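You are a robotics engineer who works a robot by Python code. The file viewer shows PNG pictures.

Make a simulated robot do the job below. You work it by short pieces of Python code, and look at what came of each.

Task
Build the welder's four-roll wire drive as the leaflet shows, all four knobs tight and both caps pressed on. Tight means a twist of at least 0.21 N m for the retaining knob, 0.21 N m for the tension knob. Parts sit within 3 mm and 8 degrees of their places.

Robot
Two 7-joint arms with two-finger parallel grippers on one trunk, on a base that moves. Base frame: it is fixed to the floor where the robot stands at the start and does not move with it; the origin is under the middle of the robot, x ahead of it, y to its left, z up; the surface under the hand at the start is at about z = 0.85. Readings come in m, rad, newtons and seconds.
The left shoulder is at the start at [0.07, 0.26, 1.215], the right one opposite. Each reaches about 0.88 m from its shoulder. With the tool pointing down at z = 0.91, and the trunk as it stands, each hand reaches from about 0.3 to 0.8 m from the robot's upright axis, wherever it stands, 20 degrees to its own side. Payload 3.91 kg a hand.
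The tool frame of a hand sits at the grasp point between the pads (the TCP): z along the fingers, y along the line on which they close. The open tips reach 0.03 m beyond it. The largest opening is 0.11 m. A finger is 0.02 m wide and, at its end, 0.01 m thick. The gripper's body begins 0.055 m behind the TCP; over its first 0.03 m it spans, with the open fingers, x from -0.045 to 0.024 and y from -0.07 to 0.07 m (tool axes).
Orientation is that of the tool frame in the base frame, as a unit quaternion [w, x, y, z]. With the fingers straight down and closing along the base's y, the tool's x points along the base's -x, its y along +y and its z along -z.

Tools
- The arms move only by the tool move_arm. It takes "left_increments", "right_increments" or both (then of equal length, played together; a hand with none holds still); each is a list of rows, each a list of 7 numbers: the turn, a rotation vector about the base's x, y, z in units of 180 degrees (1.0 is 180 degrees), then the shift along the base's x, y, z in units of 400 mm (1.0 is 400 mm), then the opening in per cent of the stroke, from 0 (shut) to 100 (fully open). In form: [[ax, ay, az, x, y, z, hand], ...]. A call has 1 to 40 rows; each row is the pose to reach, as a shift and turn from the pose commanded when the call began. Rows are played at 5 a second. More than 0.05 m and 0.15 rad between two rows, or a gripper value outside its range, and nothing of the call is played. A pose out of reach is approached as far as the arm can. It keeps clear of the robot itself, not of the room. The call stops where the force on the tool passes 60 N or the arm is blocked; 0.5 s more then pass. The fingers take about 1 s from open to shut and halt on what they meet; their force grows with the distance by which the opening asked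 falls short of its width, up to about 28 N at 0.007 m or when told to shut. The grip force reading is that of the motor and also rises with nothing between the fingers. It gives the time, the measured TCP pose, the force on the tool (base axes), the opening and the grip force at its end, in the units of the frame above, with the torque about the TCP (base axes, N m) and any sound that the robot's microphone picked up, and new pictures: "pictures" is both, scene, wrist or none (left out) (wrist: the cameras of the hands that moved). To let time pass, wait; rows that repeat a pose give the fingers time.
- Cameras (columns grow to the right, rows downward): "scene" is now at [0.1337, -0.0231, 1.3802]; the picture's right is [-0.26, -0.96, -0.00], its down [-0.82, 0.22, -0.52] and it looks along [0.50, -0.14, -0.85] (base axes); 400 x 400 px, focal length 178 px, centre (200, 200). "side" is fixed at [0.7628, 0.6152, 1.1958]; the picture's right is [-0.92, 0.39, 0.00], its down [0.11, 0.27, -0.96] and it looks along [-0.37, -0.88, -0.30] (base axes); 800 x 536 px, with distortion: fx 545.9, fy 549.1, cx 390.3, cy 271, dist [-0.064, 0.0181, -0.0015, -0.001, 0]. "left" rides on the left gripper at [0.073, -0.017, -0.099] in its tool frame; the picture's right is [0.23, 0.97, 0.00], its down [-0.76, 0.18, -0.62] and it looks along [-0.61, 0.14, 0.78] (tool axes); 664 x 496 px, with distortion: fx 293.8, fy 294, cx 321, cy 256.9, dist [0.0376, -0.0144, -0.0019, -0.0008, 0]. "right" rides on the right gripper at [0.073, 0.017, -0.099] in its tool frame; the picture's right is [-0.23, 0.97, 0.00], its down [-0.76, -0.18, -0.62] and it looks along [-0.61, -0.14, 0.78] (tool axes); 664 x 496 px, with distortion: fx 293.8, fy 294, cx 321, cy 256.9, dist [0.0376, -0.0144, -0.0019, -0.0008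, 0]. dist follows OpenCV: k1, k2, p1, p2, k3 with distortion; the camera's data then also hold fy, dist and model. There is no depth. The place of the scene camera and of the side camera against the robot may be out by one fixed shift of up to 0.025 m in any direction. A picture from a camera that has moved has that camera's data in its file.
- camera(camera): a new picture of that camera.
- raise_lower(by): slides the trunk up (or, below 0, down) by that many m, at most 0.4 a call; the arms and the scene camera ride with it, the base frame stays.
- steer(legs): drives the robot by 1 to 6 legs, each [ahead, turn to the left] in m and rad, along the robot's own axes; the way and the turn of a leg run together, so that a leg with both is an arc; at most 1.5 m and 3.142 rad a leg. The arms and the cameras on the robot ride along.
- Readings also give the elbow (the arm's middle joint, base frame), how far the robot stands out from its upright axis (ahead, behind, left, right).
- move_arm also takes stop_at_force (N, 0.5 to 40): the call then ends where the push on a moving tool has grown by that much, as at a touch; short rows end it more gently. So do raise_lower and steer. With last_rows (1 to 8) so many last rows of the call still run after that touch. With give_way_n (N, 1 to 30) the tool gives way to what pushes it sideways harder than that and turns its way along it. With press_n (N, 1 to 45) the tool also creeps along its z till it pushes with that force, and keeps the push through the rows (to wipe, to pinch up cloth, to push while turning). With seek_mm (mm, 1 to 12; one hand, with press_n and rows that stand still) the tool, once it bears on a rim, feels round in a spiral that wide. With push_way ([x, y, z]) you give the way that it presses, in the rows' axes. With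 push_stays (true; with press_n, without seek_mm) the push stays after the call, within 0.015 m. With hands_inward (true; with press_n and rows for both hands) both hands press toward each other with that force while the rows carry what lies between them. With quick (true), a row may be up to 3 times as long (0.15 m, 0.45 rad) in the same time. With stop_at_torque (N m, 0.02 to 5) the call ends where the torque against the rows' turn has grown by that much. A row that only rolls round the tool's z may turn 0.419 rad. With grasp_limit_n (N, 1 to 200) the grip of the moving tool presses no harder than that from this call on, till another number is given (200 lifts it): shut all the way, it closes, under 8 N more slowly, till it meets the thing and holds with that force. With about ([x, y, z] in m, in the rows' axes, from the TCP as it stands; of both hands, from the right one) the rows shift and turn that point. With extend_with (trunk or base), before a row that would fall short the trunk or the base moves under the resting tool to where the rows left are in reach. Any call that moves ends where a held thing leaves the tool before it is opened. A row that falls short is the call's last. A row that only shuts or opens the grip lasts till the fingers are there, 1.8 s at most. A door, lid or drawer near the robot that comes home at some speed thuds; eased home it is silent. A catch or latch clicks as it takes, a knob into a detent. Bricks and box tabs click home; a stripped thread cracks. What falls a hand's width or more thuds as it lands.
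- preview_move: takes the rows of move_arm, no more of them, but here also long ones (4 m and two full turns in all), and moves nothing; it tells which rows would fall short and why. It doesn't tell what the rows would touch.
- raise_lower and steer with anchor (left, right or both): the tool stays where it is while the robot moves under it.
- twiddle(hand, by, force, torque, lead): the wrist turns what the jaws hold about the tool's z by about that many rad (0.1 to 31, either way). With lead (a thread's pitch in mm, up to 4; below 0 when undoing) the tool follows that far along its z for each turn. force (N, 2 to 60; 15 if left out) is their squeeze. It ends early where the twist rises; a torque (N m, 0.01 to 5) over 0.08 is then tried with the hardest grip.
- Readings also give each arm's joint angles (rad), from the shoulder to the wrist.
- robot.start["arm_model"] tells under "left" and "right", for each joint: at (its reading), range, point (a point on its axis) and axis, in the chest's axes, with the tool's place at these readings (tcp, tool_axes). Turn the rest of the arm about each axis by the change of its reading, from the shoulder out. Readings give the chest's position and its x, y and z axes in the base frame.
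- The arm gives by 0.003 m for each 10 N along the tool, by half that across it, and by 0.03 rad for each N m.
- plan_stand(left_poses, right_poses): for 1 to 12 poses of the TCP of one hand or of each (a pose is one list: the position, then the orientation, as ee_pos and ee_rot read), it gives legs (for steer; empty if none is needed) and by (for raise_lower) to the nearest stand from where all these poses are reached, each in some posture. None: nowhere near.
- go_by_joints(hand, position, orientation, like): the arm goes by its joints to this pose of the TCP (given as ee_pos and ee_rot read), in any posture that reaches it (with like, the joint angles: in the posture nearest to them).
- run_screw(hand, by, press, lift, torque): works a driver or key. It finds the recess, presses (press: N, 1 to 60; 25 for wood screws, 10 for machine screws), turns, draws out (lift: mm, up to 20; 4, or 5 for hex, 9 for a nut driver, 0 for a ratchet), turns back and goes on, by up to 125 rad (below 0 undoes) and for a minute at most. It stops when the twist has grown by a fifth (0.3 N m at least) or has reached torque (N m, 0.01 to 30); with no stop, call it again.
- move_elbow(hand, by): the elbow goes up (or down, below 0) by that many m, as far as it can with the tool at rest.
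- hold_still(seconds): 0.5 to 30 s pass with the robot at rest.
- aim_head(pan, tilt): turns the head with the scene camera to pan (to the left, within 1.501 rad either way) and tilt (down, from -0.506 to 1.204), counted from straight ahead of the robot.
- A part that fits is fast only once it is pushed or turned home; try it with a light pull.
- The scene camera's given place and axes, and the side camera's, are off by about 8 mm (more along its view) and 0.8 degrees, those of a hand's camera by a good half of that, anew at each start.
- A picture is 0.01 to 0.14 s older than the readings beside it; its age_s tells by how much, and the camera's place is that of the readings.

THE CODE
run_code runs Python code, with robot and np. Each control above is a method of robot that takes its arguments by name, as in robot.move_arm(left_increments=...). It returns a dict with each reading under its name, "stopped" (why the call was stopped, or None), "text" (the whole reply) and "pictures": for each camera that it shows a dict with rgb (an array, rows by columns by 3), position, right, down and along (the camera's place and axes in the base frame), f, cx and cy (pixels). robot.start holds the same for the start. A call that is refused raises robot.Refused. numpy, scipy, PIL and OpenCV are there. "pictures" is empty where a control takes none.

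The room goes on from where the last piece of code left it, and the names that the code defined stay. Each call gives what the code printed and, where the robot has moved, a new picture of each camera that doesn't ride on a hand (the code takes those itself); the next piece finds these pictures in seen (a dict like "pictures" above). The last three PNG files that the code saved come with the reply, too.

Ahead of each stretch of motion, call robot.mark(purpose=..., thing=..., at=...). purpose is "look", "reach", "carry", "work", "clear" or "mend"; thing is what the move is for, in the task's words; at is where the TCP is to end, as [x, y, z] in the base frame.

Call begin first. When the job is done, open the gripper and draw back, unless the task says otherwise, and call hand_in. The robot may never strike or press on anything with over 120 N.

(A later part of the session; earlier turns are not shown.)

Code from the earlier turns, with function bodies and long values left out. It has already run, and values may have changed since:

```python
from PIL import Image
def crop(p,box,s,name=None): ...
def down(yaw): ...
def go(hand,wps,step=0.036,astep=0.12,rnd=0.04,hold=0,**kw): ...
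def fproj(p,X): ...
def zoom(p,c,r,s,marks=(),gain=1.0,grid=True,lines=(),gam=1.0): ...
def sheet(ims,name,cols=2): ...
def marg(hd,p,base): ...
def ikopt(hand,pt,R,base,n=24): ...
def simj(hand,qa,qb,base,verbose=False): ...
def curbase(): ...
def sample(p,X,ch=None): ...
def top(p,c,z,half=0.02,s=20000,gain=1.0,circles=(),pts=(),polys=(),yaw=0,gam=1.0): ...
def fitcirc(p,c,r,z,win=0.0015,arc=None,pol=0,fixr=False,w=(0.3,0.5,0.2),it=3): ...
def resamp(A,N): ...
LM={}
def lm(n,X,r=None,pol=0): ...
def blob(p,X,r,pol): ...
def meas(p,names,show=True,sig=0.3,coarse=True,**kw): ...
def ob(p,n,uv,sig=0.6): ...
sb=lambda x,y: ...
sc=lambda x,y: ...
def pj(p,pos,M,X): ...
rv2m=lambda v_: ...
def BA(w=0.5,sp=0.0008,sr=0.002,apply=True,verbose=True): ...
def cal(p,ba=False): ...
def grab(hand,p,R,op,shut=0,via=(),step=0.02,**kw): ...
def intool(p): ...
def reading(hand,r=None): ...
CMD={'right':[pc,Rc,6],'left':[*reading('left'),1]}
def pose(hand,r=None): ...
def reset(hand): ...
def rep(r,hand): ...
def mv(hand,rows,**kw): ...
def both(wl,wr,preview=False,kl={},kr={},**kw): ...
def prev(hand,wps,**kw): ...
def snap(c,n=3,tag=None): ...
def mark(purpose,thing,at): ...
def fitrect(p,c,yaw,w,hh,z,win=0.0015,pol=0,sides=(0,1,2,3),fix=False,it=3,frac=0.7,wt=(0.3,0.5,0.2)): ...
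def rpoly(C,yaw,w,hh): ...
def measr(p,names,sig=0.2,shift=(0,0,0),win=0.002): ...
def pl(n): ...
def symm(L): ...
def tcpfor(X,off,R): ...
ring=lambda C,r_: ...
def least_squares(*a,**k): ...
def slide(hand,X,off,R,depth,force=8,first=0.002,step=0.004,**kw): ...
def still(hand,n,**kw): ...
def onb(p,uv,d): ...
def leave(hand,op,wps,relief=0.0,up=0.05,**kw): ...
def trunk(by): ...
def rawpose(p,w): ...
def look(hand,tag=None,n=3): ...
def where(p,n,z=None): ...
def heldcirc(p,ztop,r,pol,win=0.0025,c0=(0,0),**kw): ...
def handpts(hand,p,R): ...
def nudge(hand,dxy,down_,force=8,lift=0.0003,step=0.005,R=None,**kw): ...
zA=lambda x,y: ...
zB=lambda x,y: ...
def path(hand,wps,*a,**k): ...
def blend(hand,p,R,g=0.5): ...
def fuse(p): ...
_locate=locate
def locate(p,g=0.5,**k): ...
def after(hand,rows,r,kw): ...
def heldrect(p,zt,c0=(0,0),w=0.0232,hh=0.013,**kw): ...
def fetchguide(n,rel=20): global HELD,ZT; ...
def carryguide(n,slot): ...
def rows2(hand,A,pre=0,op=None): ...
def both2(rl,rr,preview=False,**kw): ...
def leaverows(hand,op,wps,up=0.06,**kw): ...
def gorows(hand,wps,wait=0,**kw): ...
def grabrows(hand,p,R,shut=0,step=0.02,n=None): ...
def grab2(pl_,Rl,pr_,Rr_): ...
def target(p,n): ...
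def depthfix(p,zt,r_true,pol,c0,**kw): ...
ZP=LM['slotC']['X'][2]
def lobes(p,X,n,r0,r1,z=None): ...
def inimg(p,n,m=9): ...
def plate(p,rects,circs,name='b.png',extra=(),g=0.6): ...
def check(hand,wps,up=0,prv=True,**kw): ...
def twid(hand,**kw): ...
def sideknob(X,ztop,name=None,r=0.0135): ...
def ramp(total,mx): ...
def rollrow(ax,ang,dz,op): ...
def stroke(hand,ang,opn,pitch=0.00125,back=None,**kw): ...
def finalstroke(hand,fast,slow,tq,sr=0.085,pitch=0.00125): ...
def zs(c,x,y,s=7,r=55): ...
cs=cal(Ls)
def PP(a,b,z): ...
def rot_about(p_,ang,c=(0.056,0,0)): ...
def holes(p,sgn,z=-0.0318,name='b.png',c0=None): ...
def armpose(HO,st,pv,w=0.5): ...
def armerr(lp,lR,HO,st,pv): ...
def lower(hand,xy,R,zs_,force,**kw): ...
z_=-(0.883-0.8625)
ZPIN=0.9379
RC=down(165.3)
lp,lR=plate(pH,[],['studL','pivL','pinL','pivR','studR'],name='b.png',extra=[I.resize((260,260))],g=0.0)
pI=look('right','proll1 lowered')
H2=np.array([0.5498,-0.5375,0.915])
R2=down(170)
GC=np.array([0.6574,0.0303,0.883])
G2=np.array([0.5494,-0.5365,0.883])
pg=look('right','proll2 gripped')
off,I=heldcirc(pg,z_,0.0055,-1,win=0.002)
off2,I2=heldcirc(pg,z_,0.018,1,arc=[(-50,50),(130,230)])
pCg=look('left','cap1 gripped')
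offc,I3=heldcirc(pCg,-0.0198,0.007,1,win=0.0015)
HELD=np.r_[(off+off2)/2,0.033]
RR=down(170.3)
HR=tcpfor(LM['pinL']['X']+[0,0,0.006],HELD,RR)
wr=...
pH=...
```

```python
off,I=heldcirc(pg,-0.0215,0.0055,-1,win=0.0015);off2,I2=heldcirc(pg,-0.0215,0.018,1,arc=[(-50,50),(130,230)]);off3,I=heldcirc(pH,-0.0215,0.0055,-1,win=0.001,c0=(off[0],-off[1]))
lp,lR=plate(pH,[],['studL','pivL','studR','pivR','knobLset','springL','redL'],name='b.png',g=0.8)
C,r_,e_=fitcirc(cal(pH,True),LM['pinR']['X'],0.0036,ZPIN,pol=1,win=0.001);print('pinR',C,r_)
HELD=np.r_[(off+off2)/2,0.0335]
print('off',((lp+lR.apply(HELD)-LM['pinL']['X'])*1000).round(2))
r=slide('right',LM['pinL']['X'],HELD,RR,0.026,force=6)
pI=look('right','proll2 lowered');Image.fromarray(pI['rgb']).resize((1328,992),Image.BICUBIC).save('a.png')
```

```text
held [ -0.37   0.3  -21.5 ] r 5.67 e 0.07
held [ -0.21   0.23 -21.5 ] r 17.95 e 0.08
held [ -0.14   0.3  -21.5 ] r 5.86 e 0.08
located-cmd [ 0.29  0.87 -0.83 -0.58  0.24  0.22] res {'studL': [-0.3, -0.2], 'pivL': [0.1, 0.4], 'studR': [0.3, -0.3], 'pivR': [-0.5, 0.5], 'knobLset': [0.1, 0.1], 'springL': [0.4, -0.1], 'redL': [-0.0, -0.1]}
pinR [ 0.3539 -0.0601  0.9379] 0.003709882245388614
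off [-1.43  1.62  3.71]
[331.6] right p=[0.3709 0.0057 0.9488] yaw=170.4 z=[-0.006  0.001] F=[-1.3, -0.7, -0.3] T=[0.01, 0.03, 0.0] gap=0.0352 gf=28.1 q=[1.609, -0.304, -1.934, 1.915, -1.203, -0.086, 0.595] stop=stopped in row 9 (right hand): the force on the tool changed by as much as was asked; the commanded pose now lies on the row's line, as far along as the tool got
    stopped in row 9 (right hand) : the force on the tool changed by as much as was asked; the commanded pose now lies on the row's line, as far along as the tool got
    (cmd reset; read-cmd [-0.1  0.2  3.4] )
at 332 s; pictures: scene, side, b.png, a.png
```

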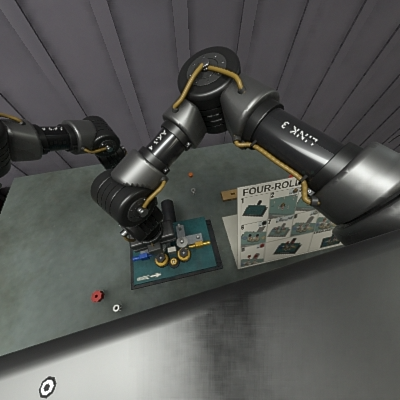

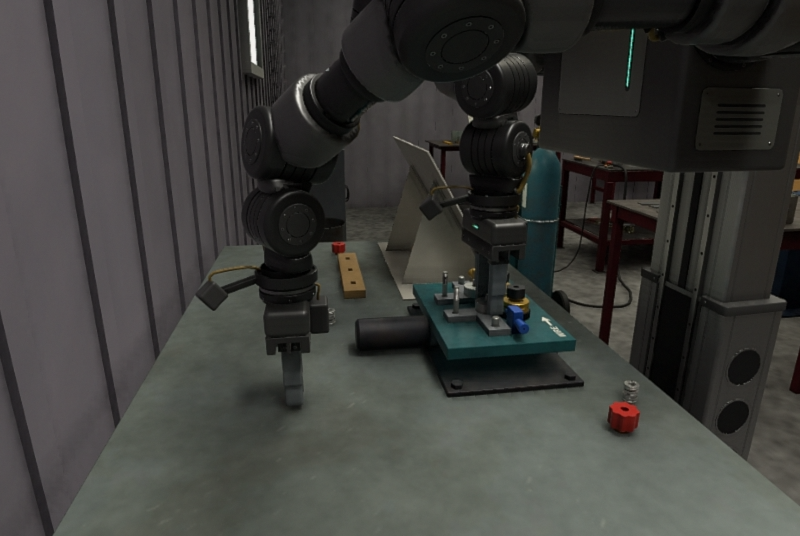

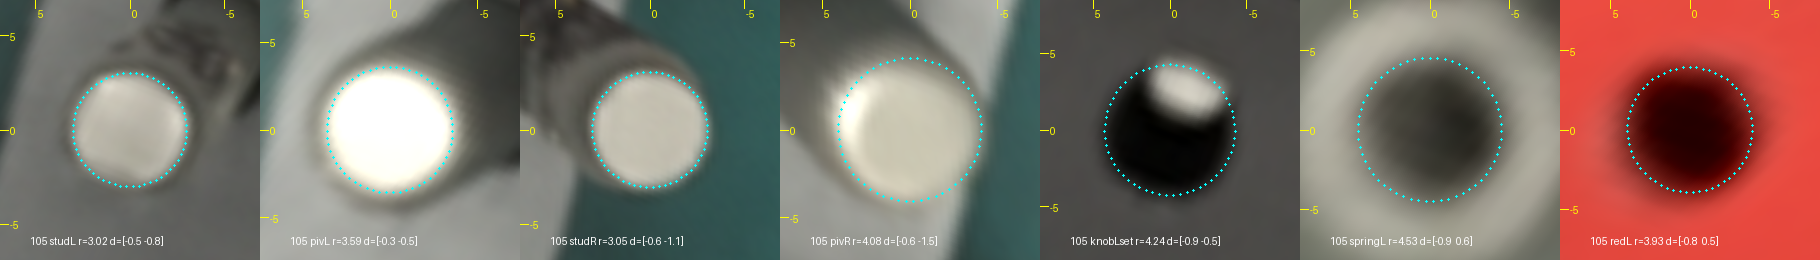

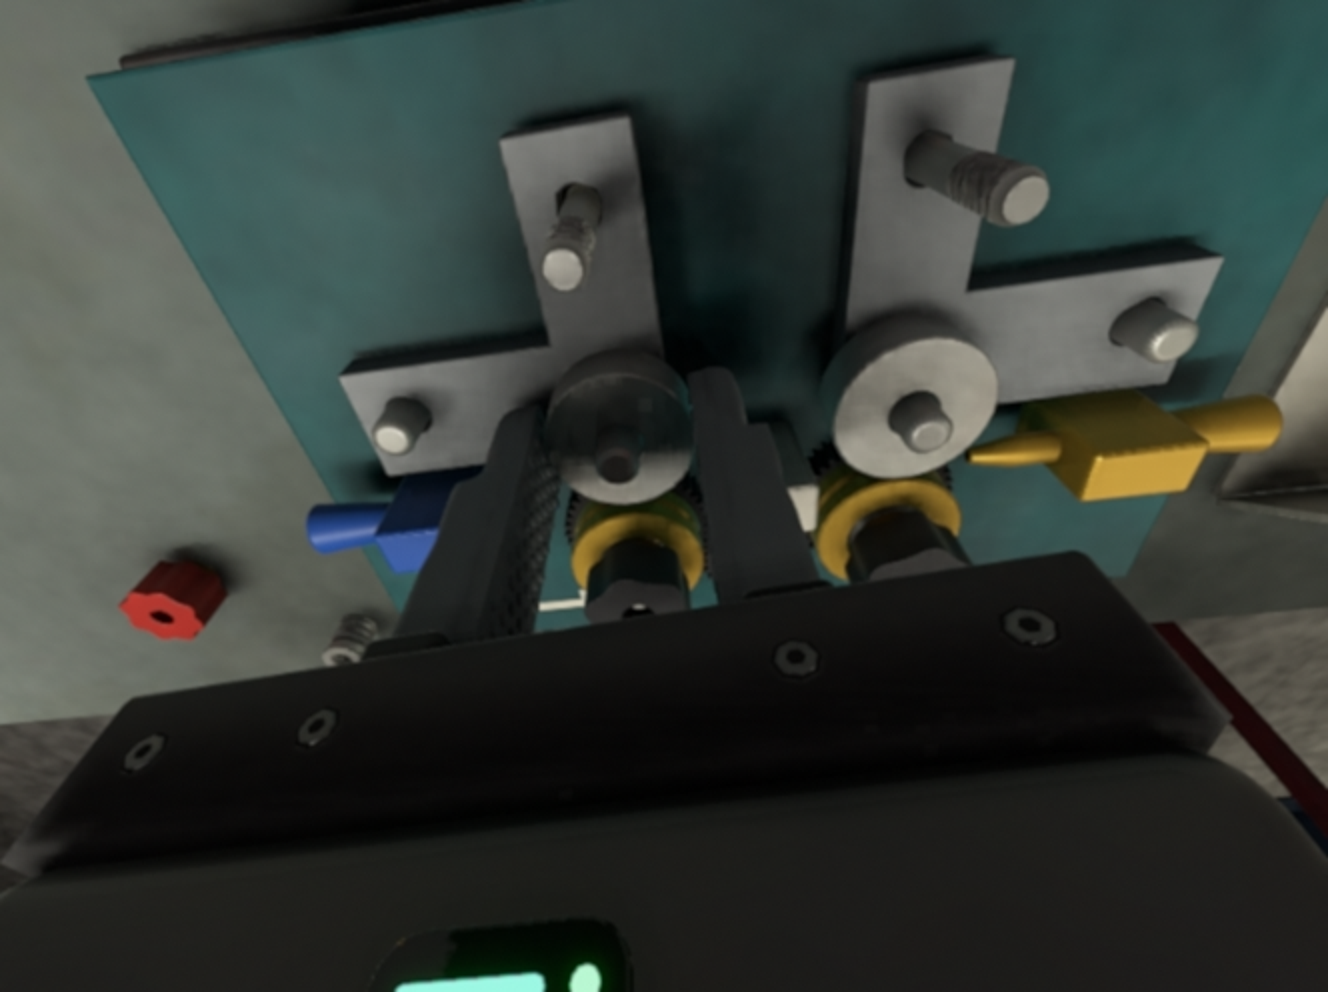

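```python
HELDC=np.array([0,0,0.0335]);HL=tcpfor(LM['pinL']['X']+[0,0,0.006],HELDC,RC)
HC2=np.r_[LM['cap2']['X'][:2],0.912];RC2=down(165.3)
wr=[(np.array([0.46,-0.11,1.008]),down(168),None),(HC2+[-0.02,0.008,0.035],RC2,30),(HC2,RC2,30)]
wl=[(GC+[0,0,0.04],RC,None),(np.array([0.56,0.085,0.985]),RC,None),(np.array([0.45,0.06,1.005]),RC,None),(np.r_[HL[:2]+[0.004,0.003],1.005],RC,None),(HL,RC,None)]
ok=check('right',wr,up=0.056,prv=False,rnd=0.025) and check('left',wl,prv=False,rnd=0.025)
rr=leaverows('right',42,wr,up=0.056,rnd=0.025);rl=gorows('left',wl,wait=3,rnd=0.025)
if ok and both2(rl,rr,preview=True):
    mark('carry','left cap',tcpfor([*LM['pinL']['X'][:2],0.9279],HELDC,RC))
    r=both2(rl,rr)
    pH=look('left','cap1 over pin');Image.fromarray(pH['rgb']).resize((1328,992),Image.BICUBIC).save('a.png')
    offc,I3=heldcirc(pH,-0.0205,0.0068,1,win=0.0012)
    lp,lR=plate(pH,[],['studL','pivL','studR','pivR','pinR','springL','redL'],name='b.png',g=0.0);I3.save('c.png')
```

```text
rows 14 leaflet 0.075 arm 0.173 wall 0.090 | 
rows 13 leaflet 0.159 arm 0.244 wall 0.128 | 
16 every row is in reach
[335.5] left p=[0.3703 0.0039 0.9787] yaw=165.4 z=[-0.006  0.001] F=[-0.1, 0.3, 0.2] T=[-0.05, -0.02, 0.0] gap=0.0171 gf=28.1 q=[1.71, -0.005, -1.979, 2.335, -1.171, -0.169, 0.648] stop=None
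    read-cmd [-0.5 -1.9  1.3] [0.8 6.  1.9]
[335.5] right p=[ 0.6314 -0.2211  0.9118] yaw=165.3 z=[-0.002  0.   ] F=[0.9, -0.4, -0.2] T=[0.01, -0.03, -0.05] gap=0.0302 gf=0.1 q=[1.567, 0.045, -2.135, 1.091, -1.059, 0.246, -0.401] stop=None
    read-cmd [ 0.3 -2.7 -0.2] [ 0.3  2.  -0.1]
held [  0.1   -0.11 -20.5 ] r 6.84 e 0.08
located-cmd [-0.21 -0.06 -0.51  1.24  0.26  0.53] res {'studL': [-0.1, -0.1], 'pivL': [0.1, 0.3], 'studR': [0.1, -0.1], 'pivR': [-0.5, -0.0], 'pinR': [0.2, 0.1], 'springL': [0.2, 0.0], 'redL': [-0.1, -0.0]}
at 336 s; pictures: scene, side, a.png, b.png, c.png
```

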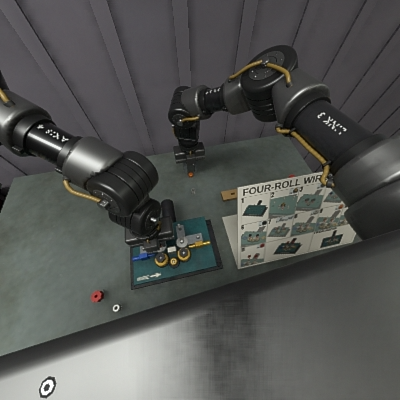

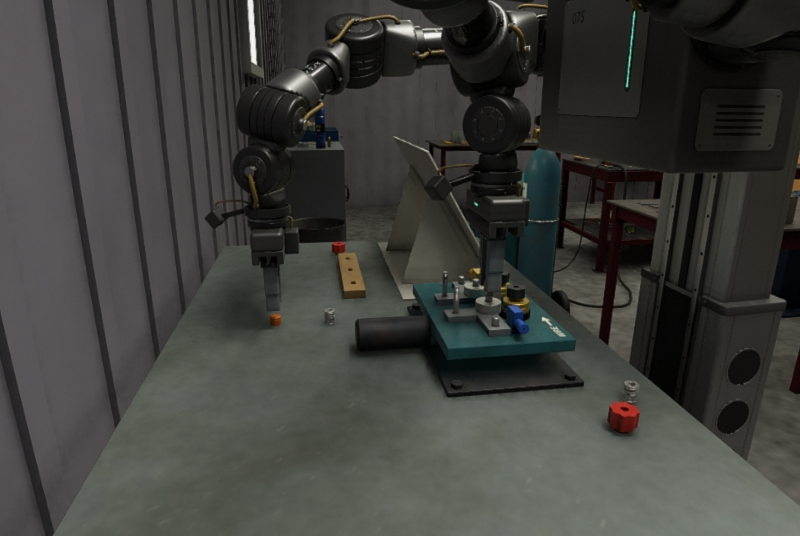

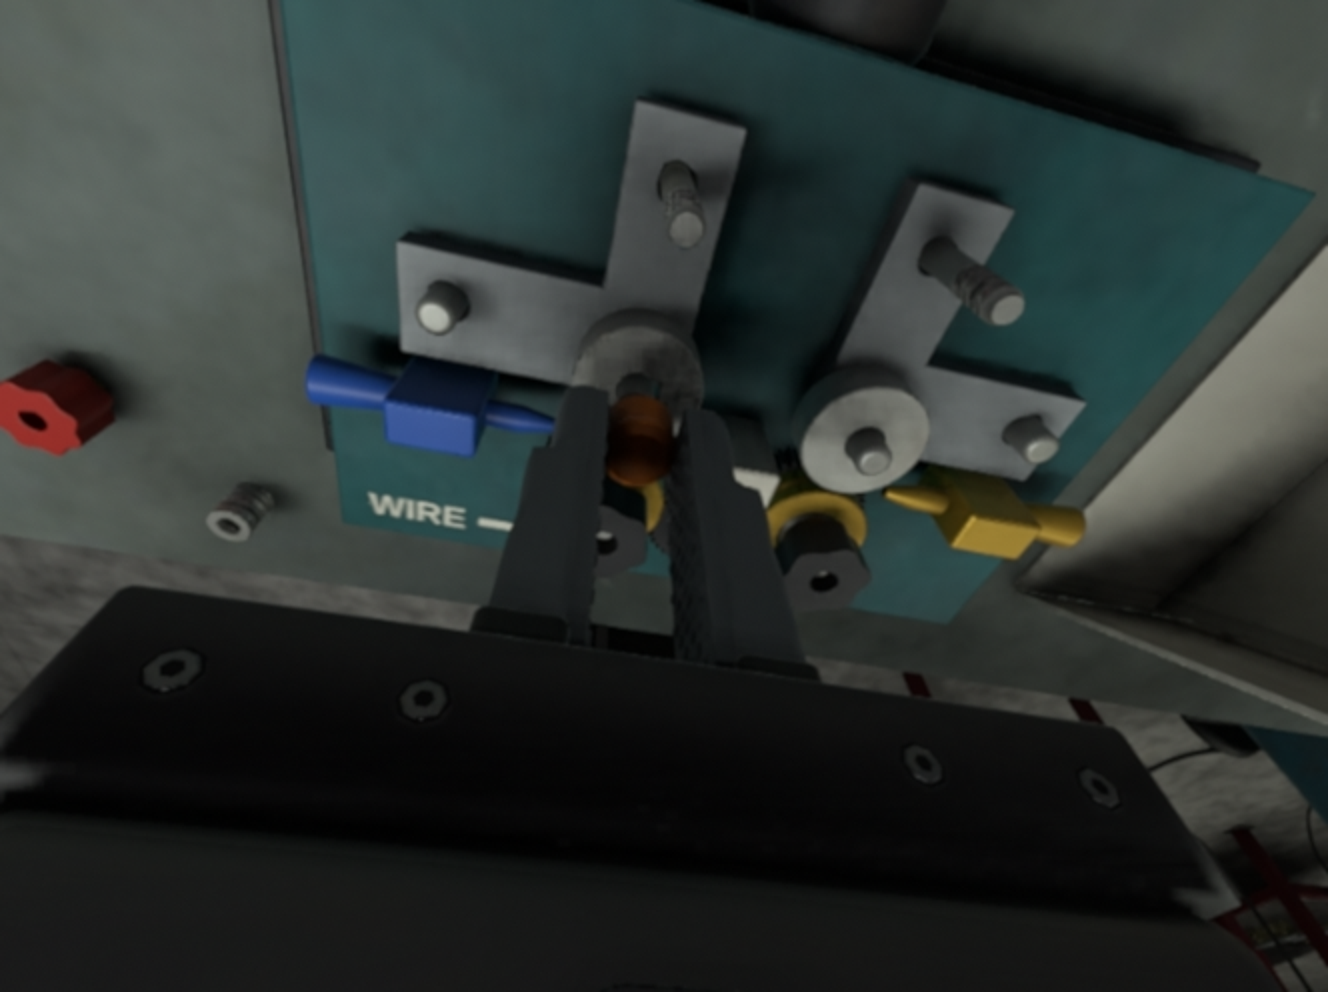

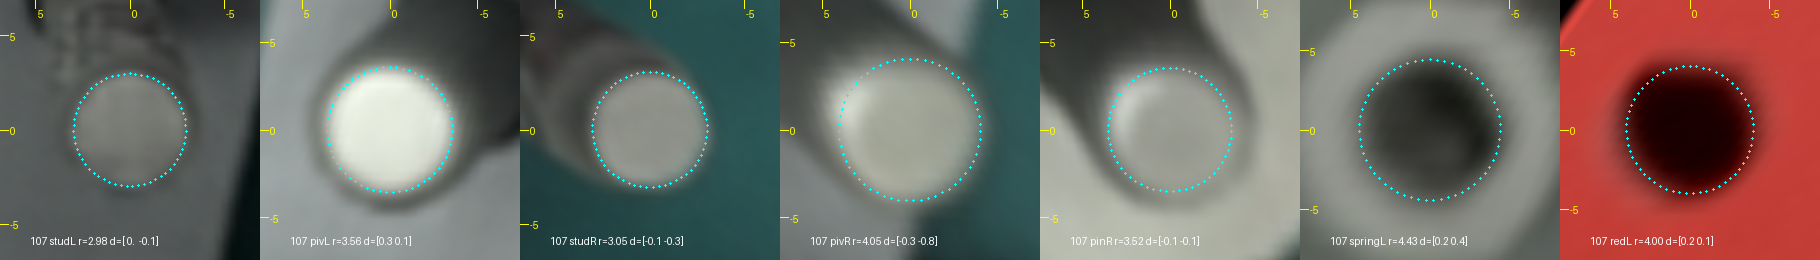

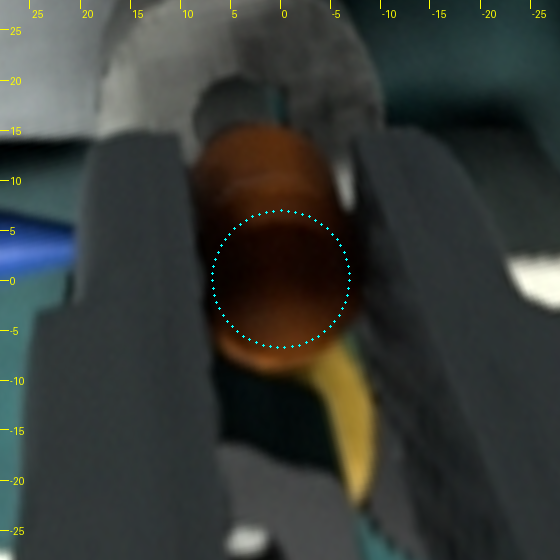

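```python
c=cal(pH,True);ims=[]
for z in (0.926,0.927):
    C,r_,e_=fitcirc(c,LM['pinR']['X'],0.018,z,pol=1,win=0.0015);print(z,C,r_,e_)
for n in('pinL','pinR'):
    X=np.r_[LM[n]['X'][:2],0.9262];ims.append(top(c,X,X[2],half=0.024,s=15000,gain=2,circles=[(X,0.018),(X,0.005),(LM[n]['X'],0.0034)]))
sheet(ims,'a.png',2)
print('off',((lp+lR.apply(HELDC)-LM['pinL']['X'])*1000).round(2),pose('left')[0],lp)
```

```text
0.926 [ 0.3521 -0.061   0.926 ] 0.018010761106045655 0.07248041420551475
0.927 [ 0.3528 -0.0606  0.927 ] 0.017888559029066976 0.07231081972563547
off [-0.46 -1.55  6.31] [0.3707 0.0055 0.9776] [0.3705 0.0042 0.9777]
at 336 s; pictures: a.png
```

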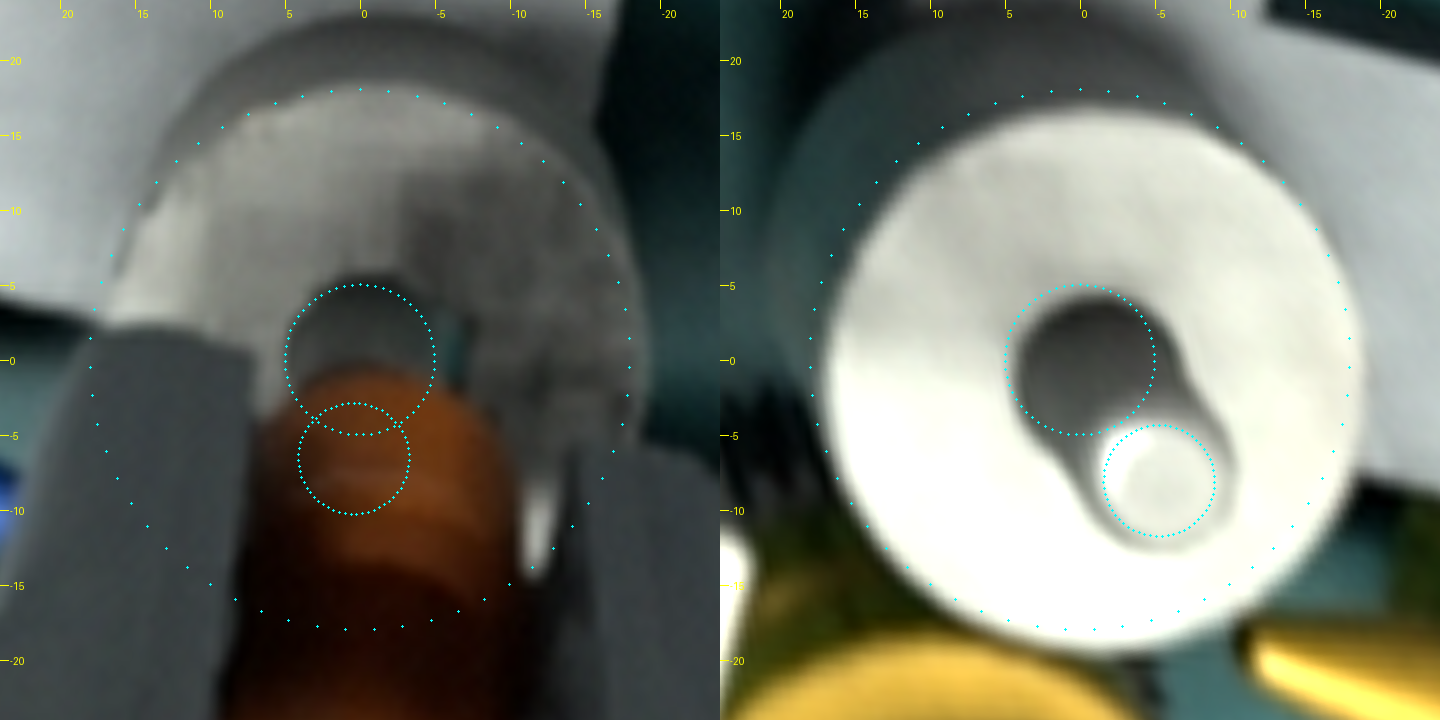

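```python
sv=[CMD['right'][0].copy(),CMD['right'][1],CMD['right'][2]]
ims=meas(pI,['studL','pivL','studR','pinR','redL'],sig=0.25,coarse=False)
_=_locate(pI,setcmd=False);c2=cal(pI,True)
X=LM['pinL']['X'];ims2=[top(c2,X,X[2],half=0.012,s=30000,gain=3,circles=[(X,0.0034),(X-[0,0,0.0016],0.005)])]
X=LM['pinR']['X'];ims2.append(top(c2,X,X[2],half=0.012,s=30000,gain=1.5,circles=[(X,0.0034),(X-[0,0,0.0016],0.005)]))
sheet(ims2,'a.png',2)
for z in(0.9265,0.9275):
    for n,arc in(('pinL',[(-60,60),(130,230)]),('pinR',None)):
        C,r_,e_=fitcirc(c2,LM[n]['X'],0.018,z,pol=0,win=0.0015,arc=arc);print(n,C,r_)
```

```text
located-cmd [ 0.44 -0.27 -0.35 -0.82  0.52  1.08] res {'studL': [-0.1, -0.1], 'pivL': [0.3, 0.4], 'studR': [0.1, -0.3], 'pinR': [-0.8, 0.4], 'redL': [0.1, -0.1]}
pinL [0.3711 0.0053 0.9265] 0.01833113115905942
pinR [ 0.3522 -0.0607  0.9265] 0.01798606474135615
pinL [0.3717 0.005  0.9275] 0.018179678606250305
pinR [ 0.3529 -0.0604  0.9275] 0.01783735047039334
at 336 s; pictures: a.png
```

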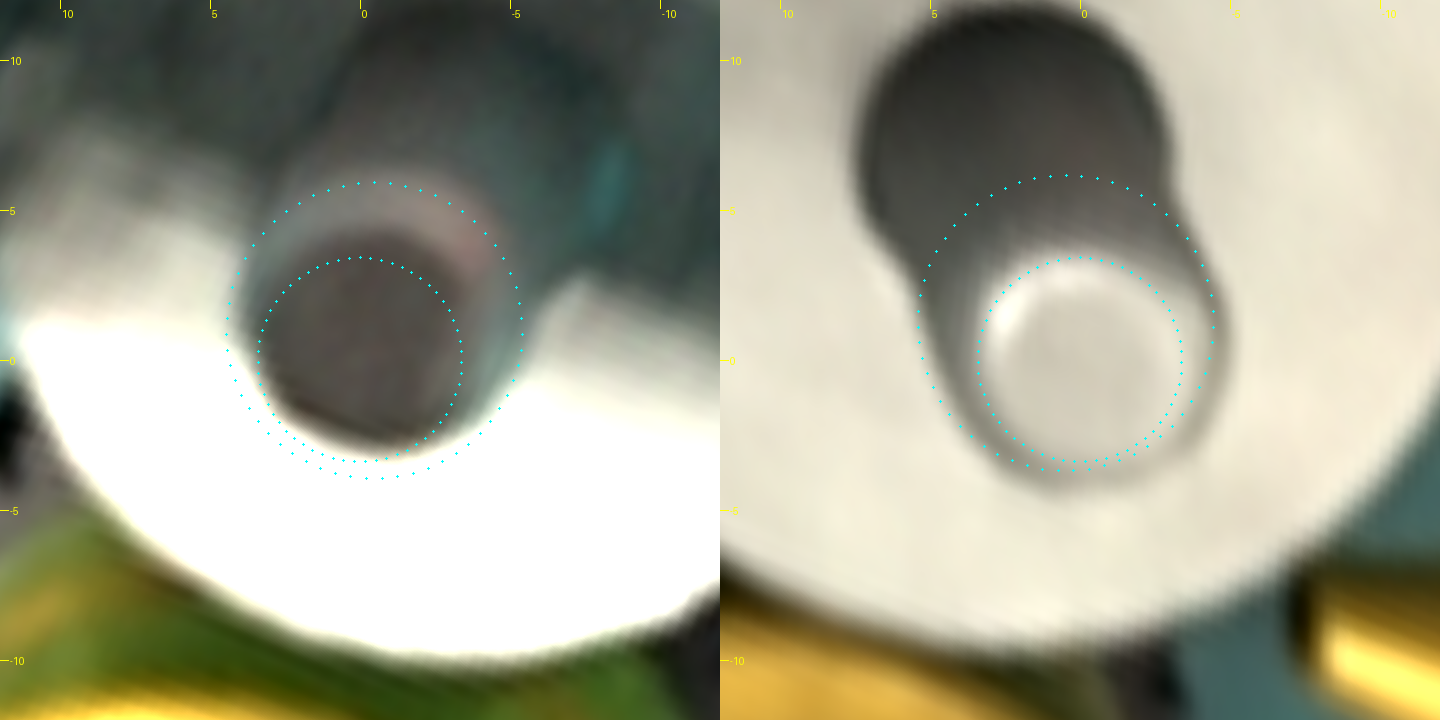

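```python
LM['pinL']['X'][:2]=[0.3712,0.0055];LM['pinR']['X'][:2]=[0.3534,-0.0601]
blend('left',lp,lR,0.75)
r=slide('left',LM['pinL']['X'],HELDC,RC,0.012,force=6,step=0.003)
pI=look('left','cap1 lowered');crop(pI,(220,130,420,290),6,'a.png')
```

```text
[336.9] left p=[0.3705 0.0066 0.9718] yaw=165.3 z=[ 0.004 -0.002] F=[0.3, 0.8, -0.3] T=[-0.03, 0.0, -0.02] gap=0.0171 gf=28.0 q=[1.709, -0.009, -2.002, 2.337, -1.159, -0.194, 0.646] stop=stopped in row 4 (left hand): the force on the tool changed by as much as was asked; the commanded pose now lies on the row's line, as far along as the tool got
    stopped in row 4 (left hand) : the force on the tool changed by as much as was asked; the commanded pose now lies on the row's line, as far along as the tool got
    (cmd reset; read-cmd [-0.7  1.1 12.4] )
at 337 s; pictures: scene, side, a.png
```

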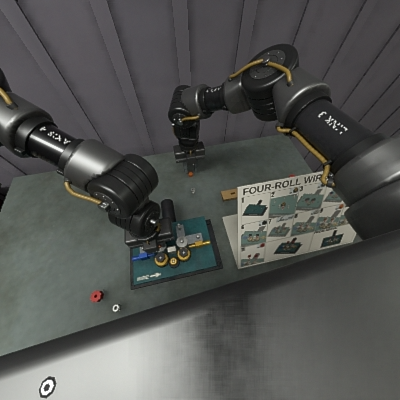

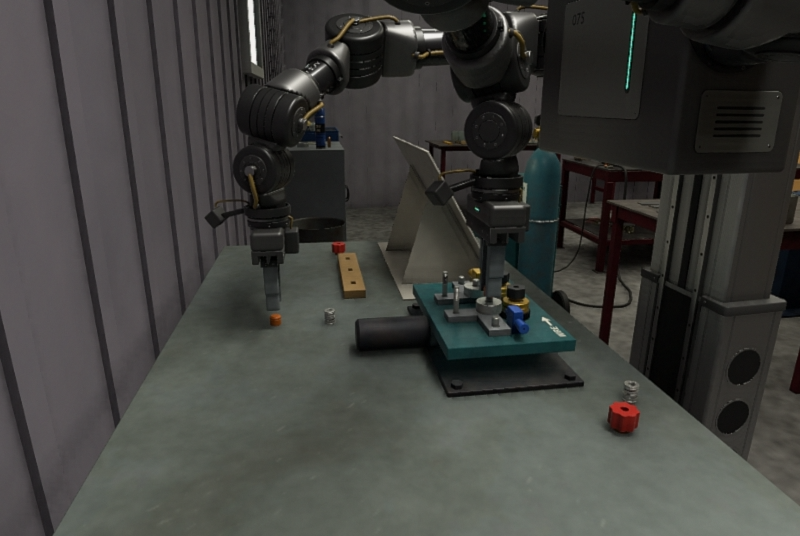

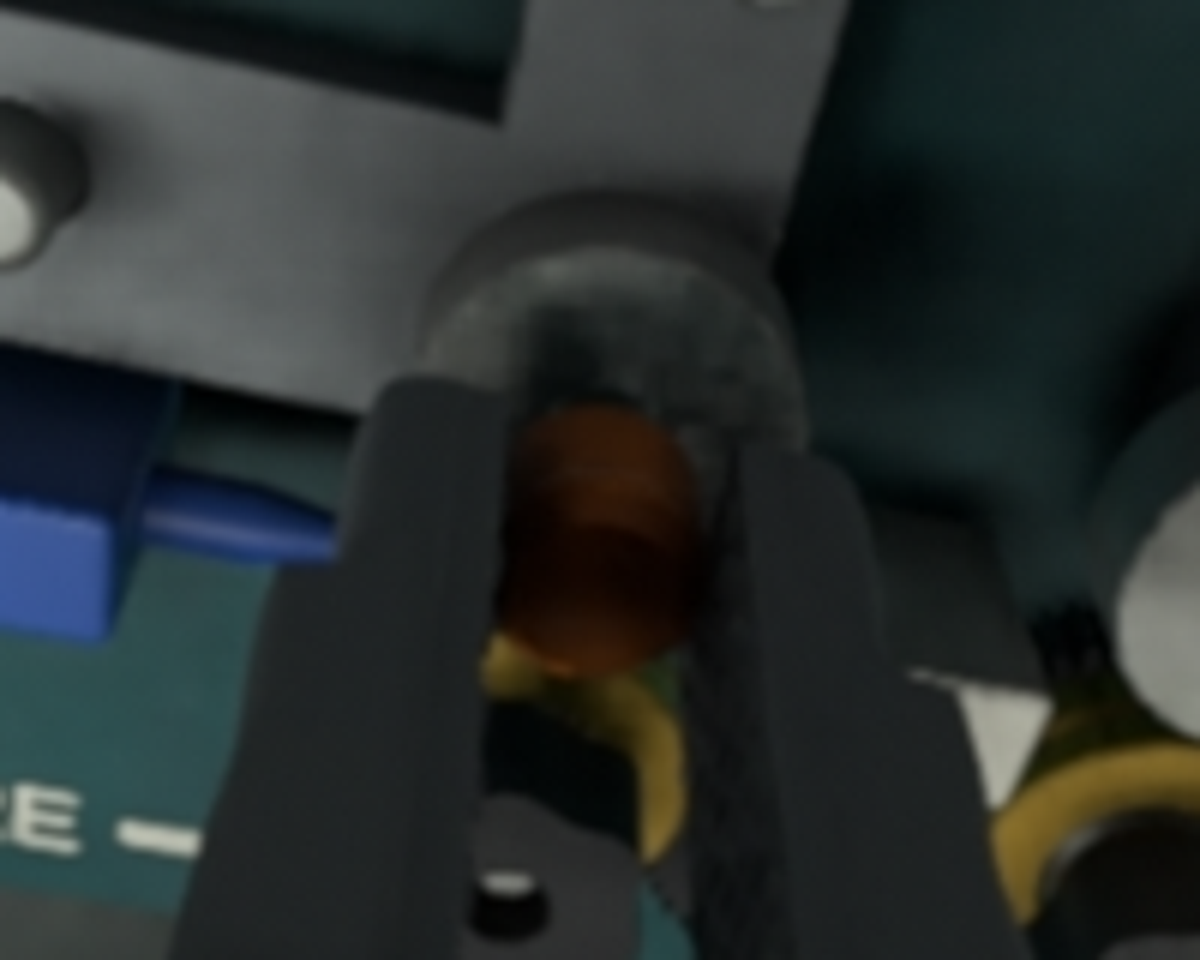

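```python
offc,I3=heldcirc(pI,-0.0205,0.0068,1,win=0.0012)
lp,lR=plate(pI,[],['studL','pivL','studR','pinR','springL'],name='b.png',g=0.0)
print('off',((lp+lR.apply(HELDC)-LM['pinL']['X'])*1000).round(2),pose('left')[0],lp)
c=cal(pI,True);X=np.r_[LM['pinL']['X'][:2],0.9273];Cb=lp+lR.apply(HELDC)
I1=top(c,X,X[2],half=0.024,s=15000,gain=3,circles=[(X,0.018),(X,0.005)],polys=[ring(Cb,0.009),ring(Cb+[0,0,0.013],0.007)])
sd=snap('side',5);I2=zoom(sd,fproj(cs,LM['pinL']['X'])[0],18,20,gain=2.5,lines=[fproj(cs,ring(LM['pinL']['X'],0.005)),fproj(cs,ring(Cb,0.009))])
sheet([I1,I2],'a.png',2)
```

```text
held [ -0.01  -0.21 -20.5 ] r 6.87 e 0.06
located-cmd [ 0.23 -0.06 -0.68 -0.13  0.95  1.06] res {'studL': [-0.0, -0.2], 'pivL': [0.2, 0.4], 'studR': [0.0, -0.3], 'pinR': [-0.2, 0.7], 'springL': [0.0, -0.0]}
off [ 0.14  0.64 -0.27] [0.3712 0.0055 0.9718] [0.3713 0.0062 0.9711]
at 337 s; pictures: b.png, a.png
```

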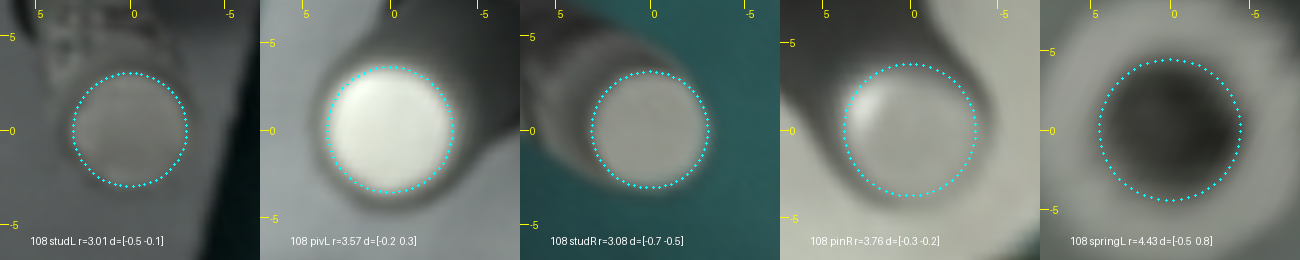

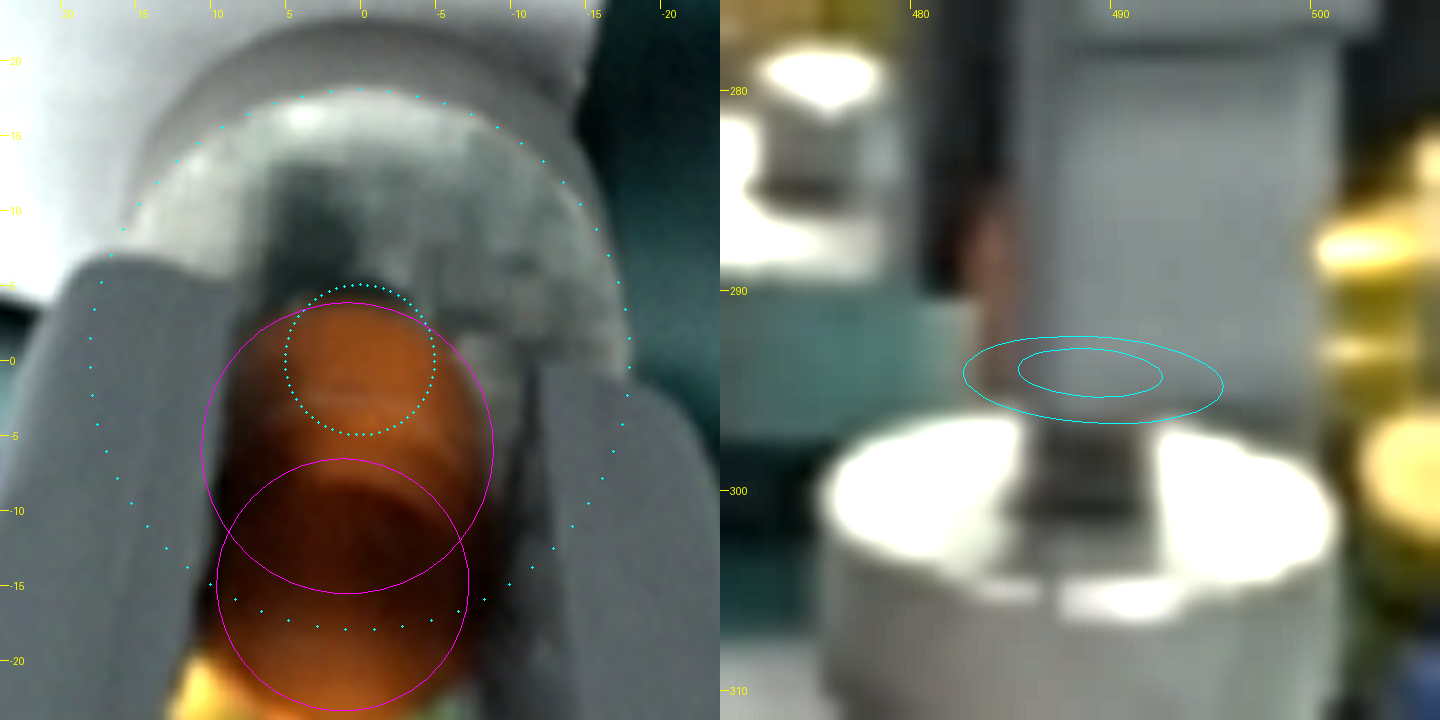

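```python
r=nudge('left',[-0.0001,-0.0005],0.012,force=9,step=0.002)
pI=look('left','cap1 lowered 2');crop(pI,(220,130,420,290),6,'a.png')
```

```text
[339.2] left p=[0.3716 0.007  0.9637] yaw=165.3 z=[ 0.002 -0.002] F=[0.4, -0.6, 1.8] T=[0.03, 0.0, -0.02] gap=0.0171 gf=28.3 q=[1.688, -0.01, -2.012, 2.323, -1.161, -0.211, 0.634] stop=stopped in row 8 (left hand): the force on the tool changed by as much as was asked; the commanded pose now lies on the row's line, as far along as the tool got
    heard : snap
    stopped in row 8 (left hand) : the force on the tool changed by as much as was asked; the commanded pose now lies on the row's line, as far along as the tool got
    (cmd reset; read-cmd [0.5 2.  3.9] )
at 339 s; pictures: scene, side, a.png
```

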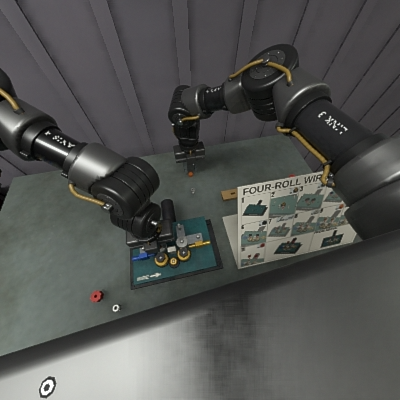

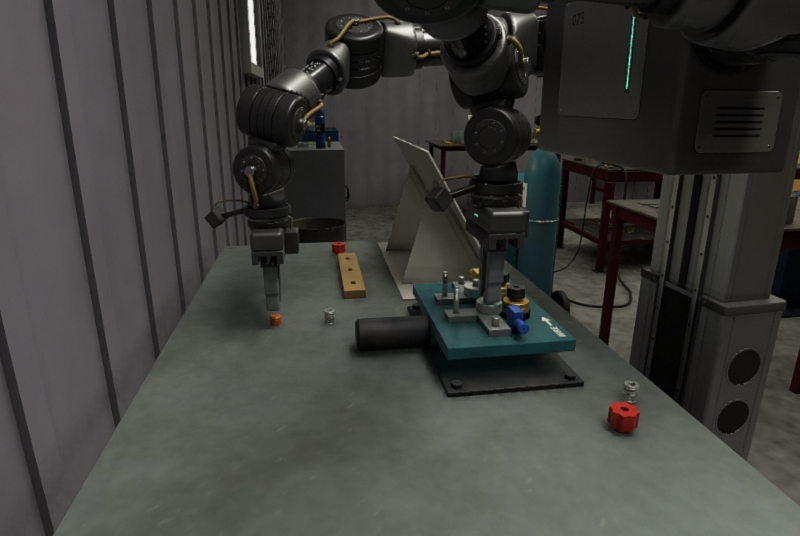

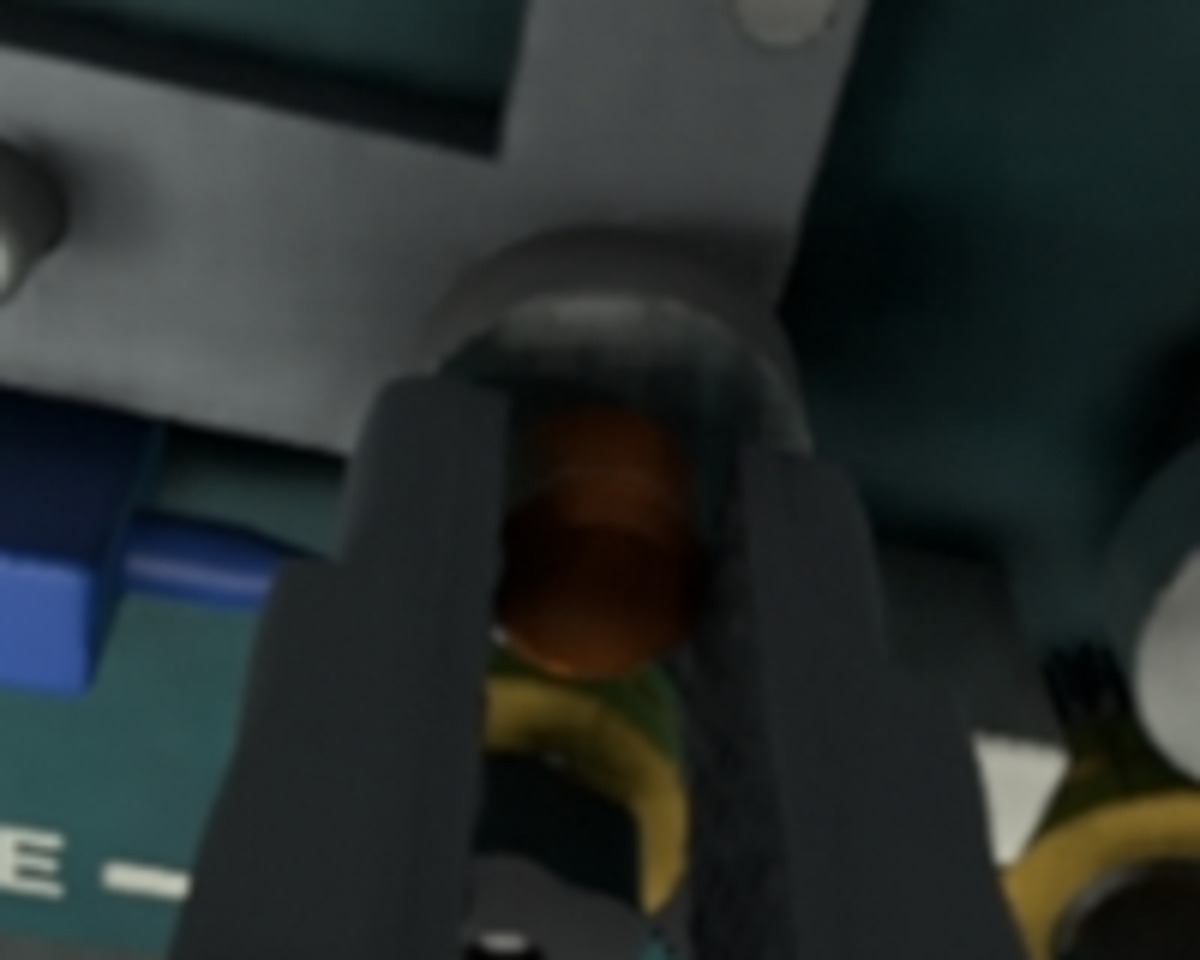

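```python
mark('work','left cap',pose('left')[0]-[0,0,0.001])
r=still('left',4,press_n=20)
pI=look('left','cap1 pressed')
offc,I3=heldcirc(pI,-0.0205,0.0068,1,win=0.0012)
lp,lR=plate(pI,[],['studL','pivL','studR','pinR'],name='b.png',g=0.0);print(lp)
pC2=look('right','cap2 hover');LM['cap2']['r']=0.007
ims=meas(pC2,['cap2','springR'],coarse=False);print(target(pC2,'cap2'),target(pC2,'springR'));sheet([Image.fromarray(pC2['rgb'])]+ims,'a.png',3)
```

```text
[340.2] left p=[0.3716 0.0069 0.9636] yaw=165.3 z=[ 0.008 -0.001] F=[0.5, 0.8, 19.1] T=[0.03, -0.04, -0.03] gap=0.0171 gf=27.8 q=[1.686, -0.01, -2.014, 2.321, -1.164, -0.215, 0.634] stop=None
    left_mean force : [1.14, 1.4, 15.63]
    (cmd reset; read-cmd [ 0.3  1.5 -0.1] )
held [  0.31   0.17 -20.5 ] r 7.02 e 0.1
located-cmd [-0.35 -0.16 -0.28 -0.04  1.11  1.14] res {'studL': [-0.1, -0.2], 'pivL': [0.2, 0.3], 'studR': [-0.1, -0.2], 'pinR': [-0.0, 0.5]}
[0.3712 0.006  0.9631]
[ 0.6301 -0.2175  0.8628] [ 0.5477 -0.1906  0.8705]
at 340 s; pictures: scene, side, b.png, a.png
```

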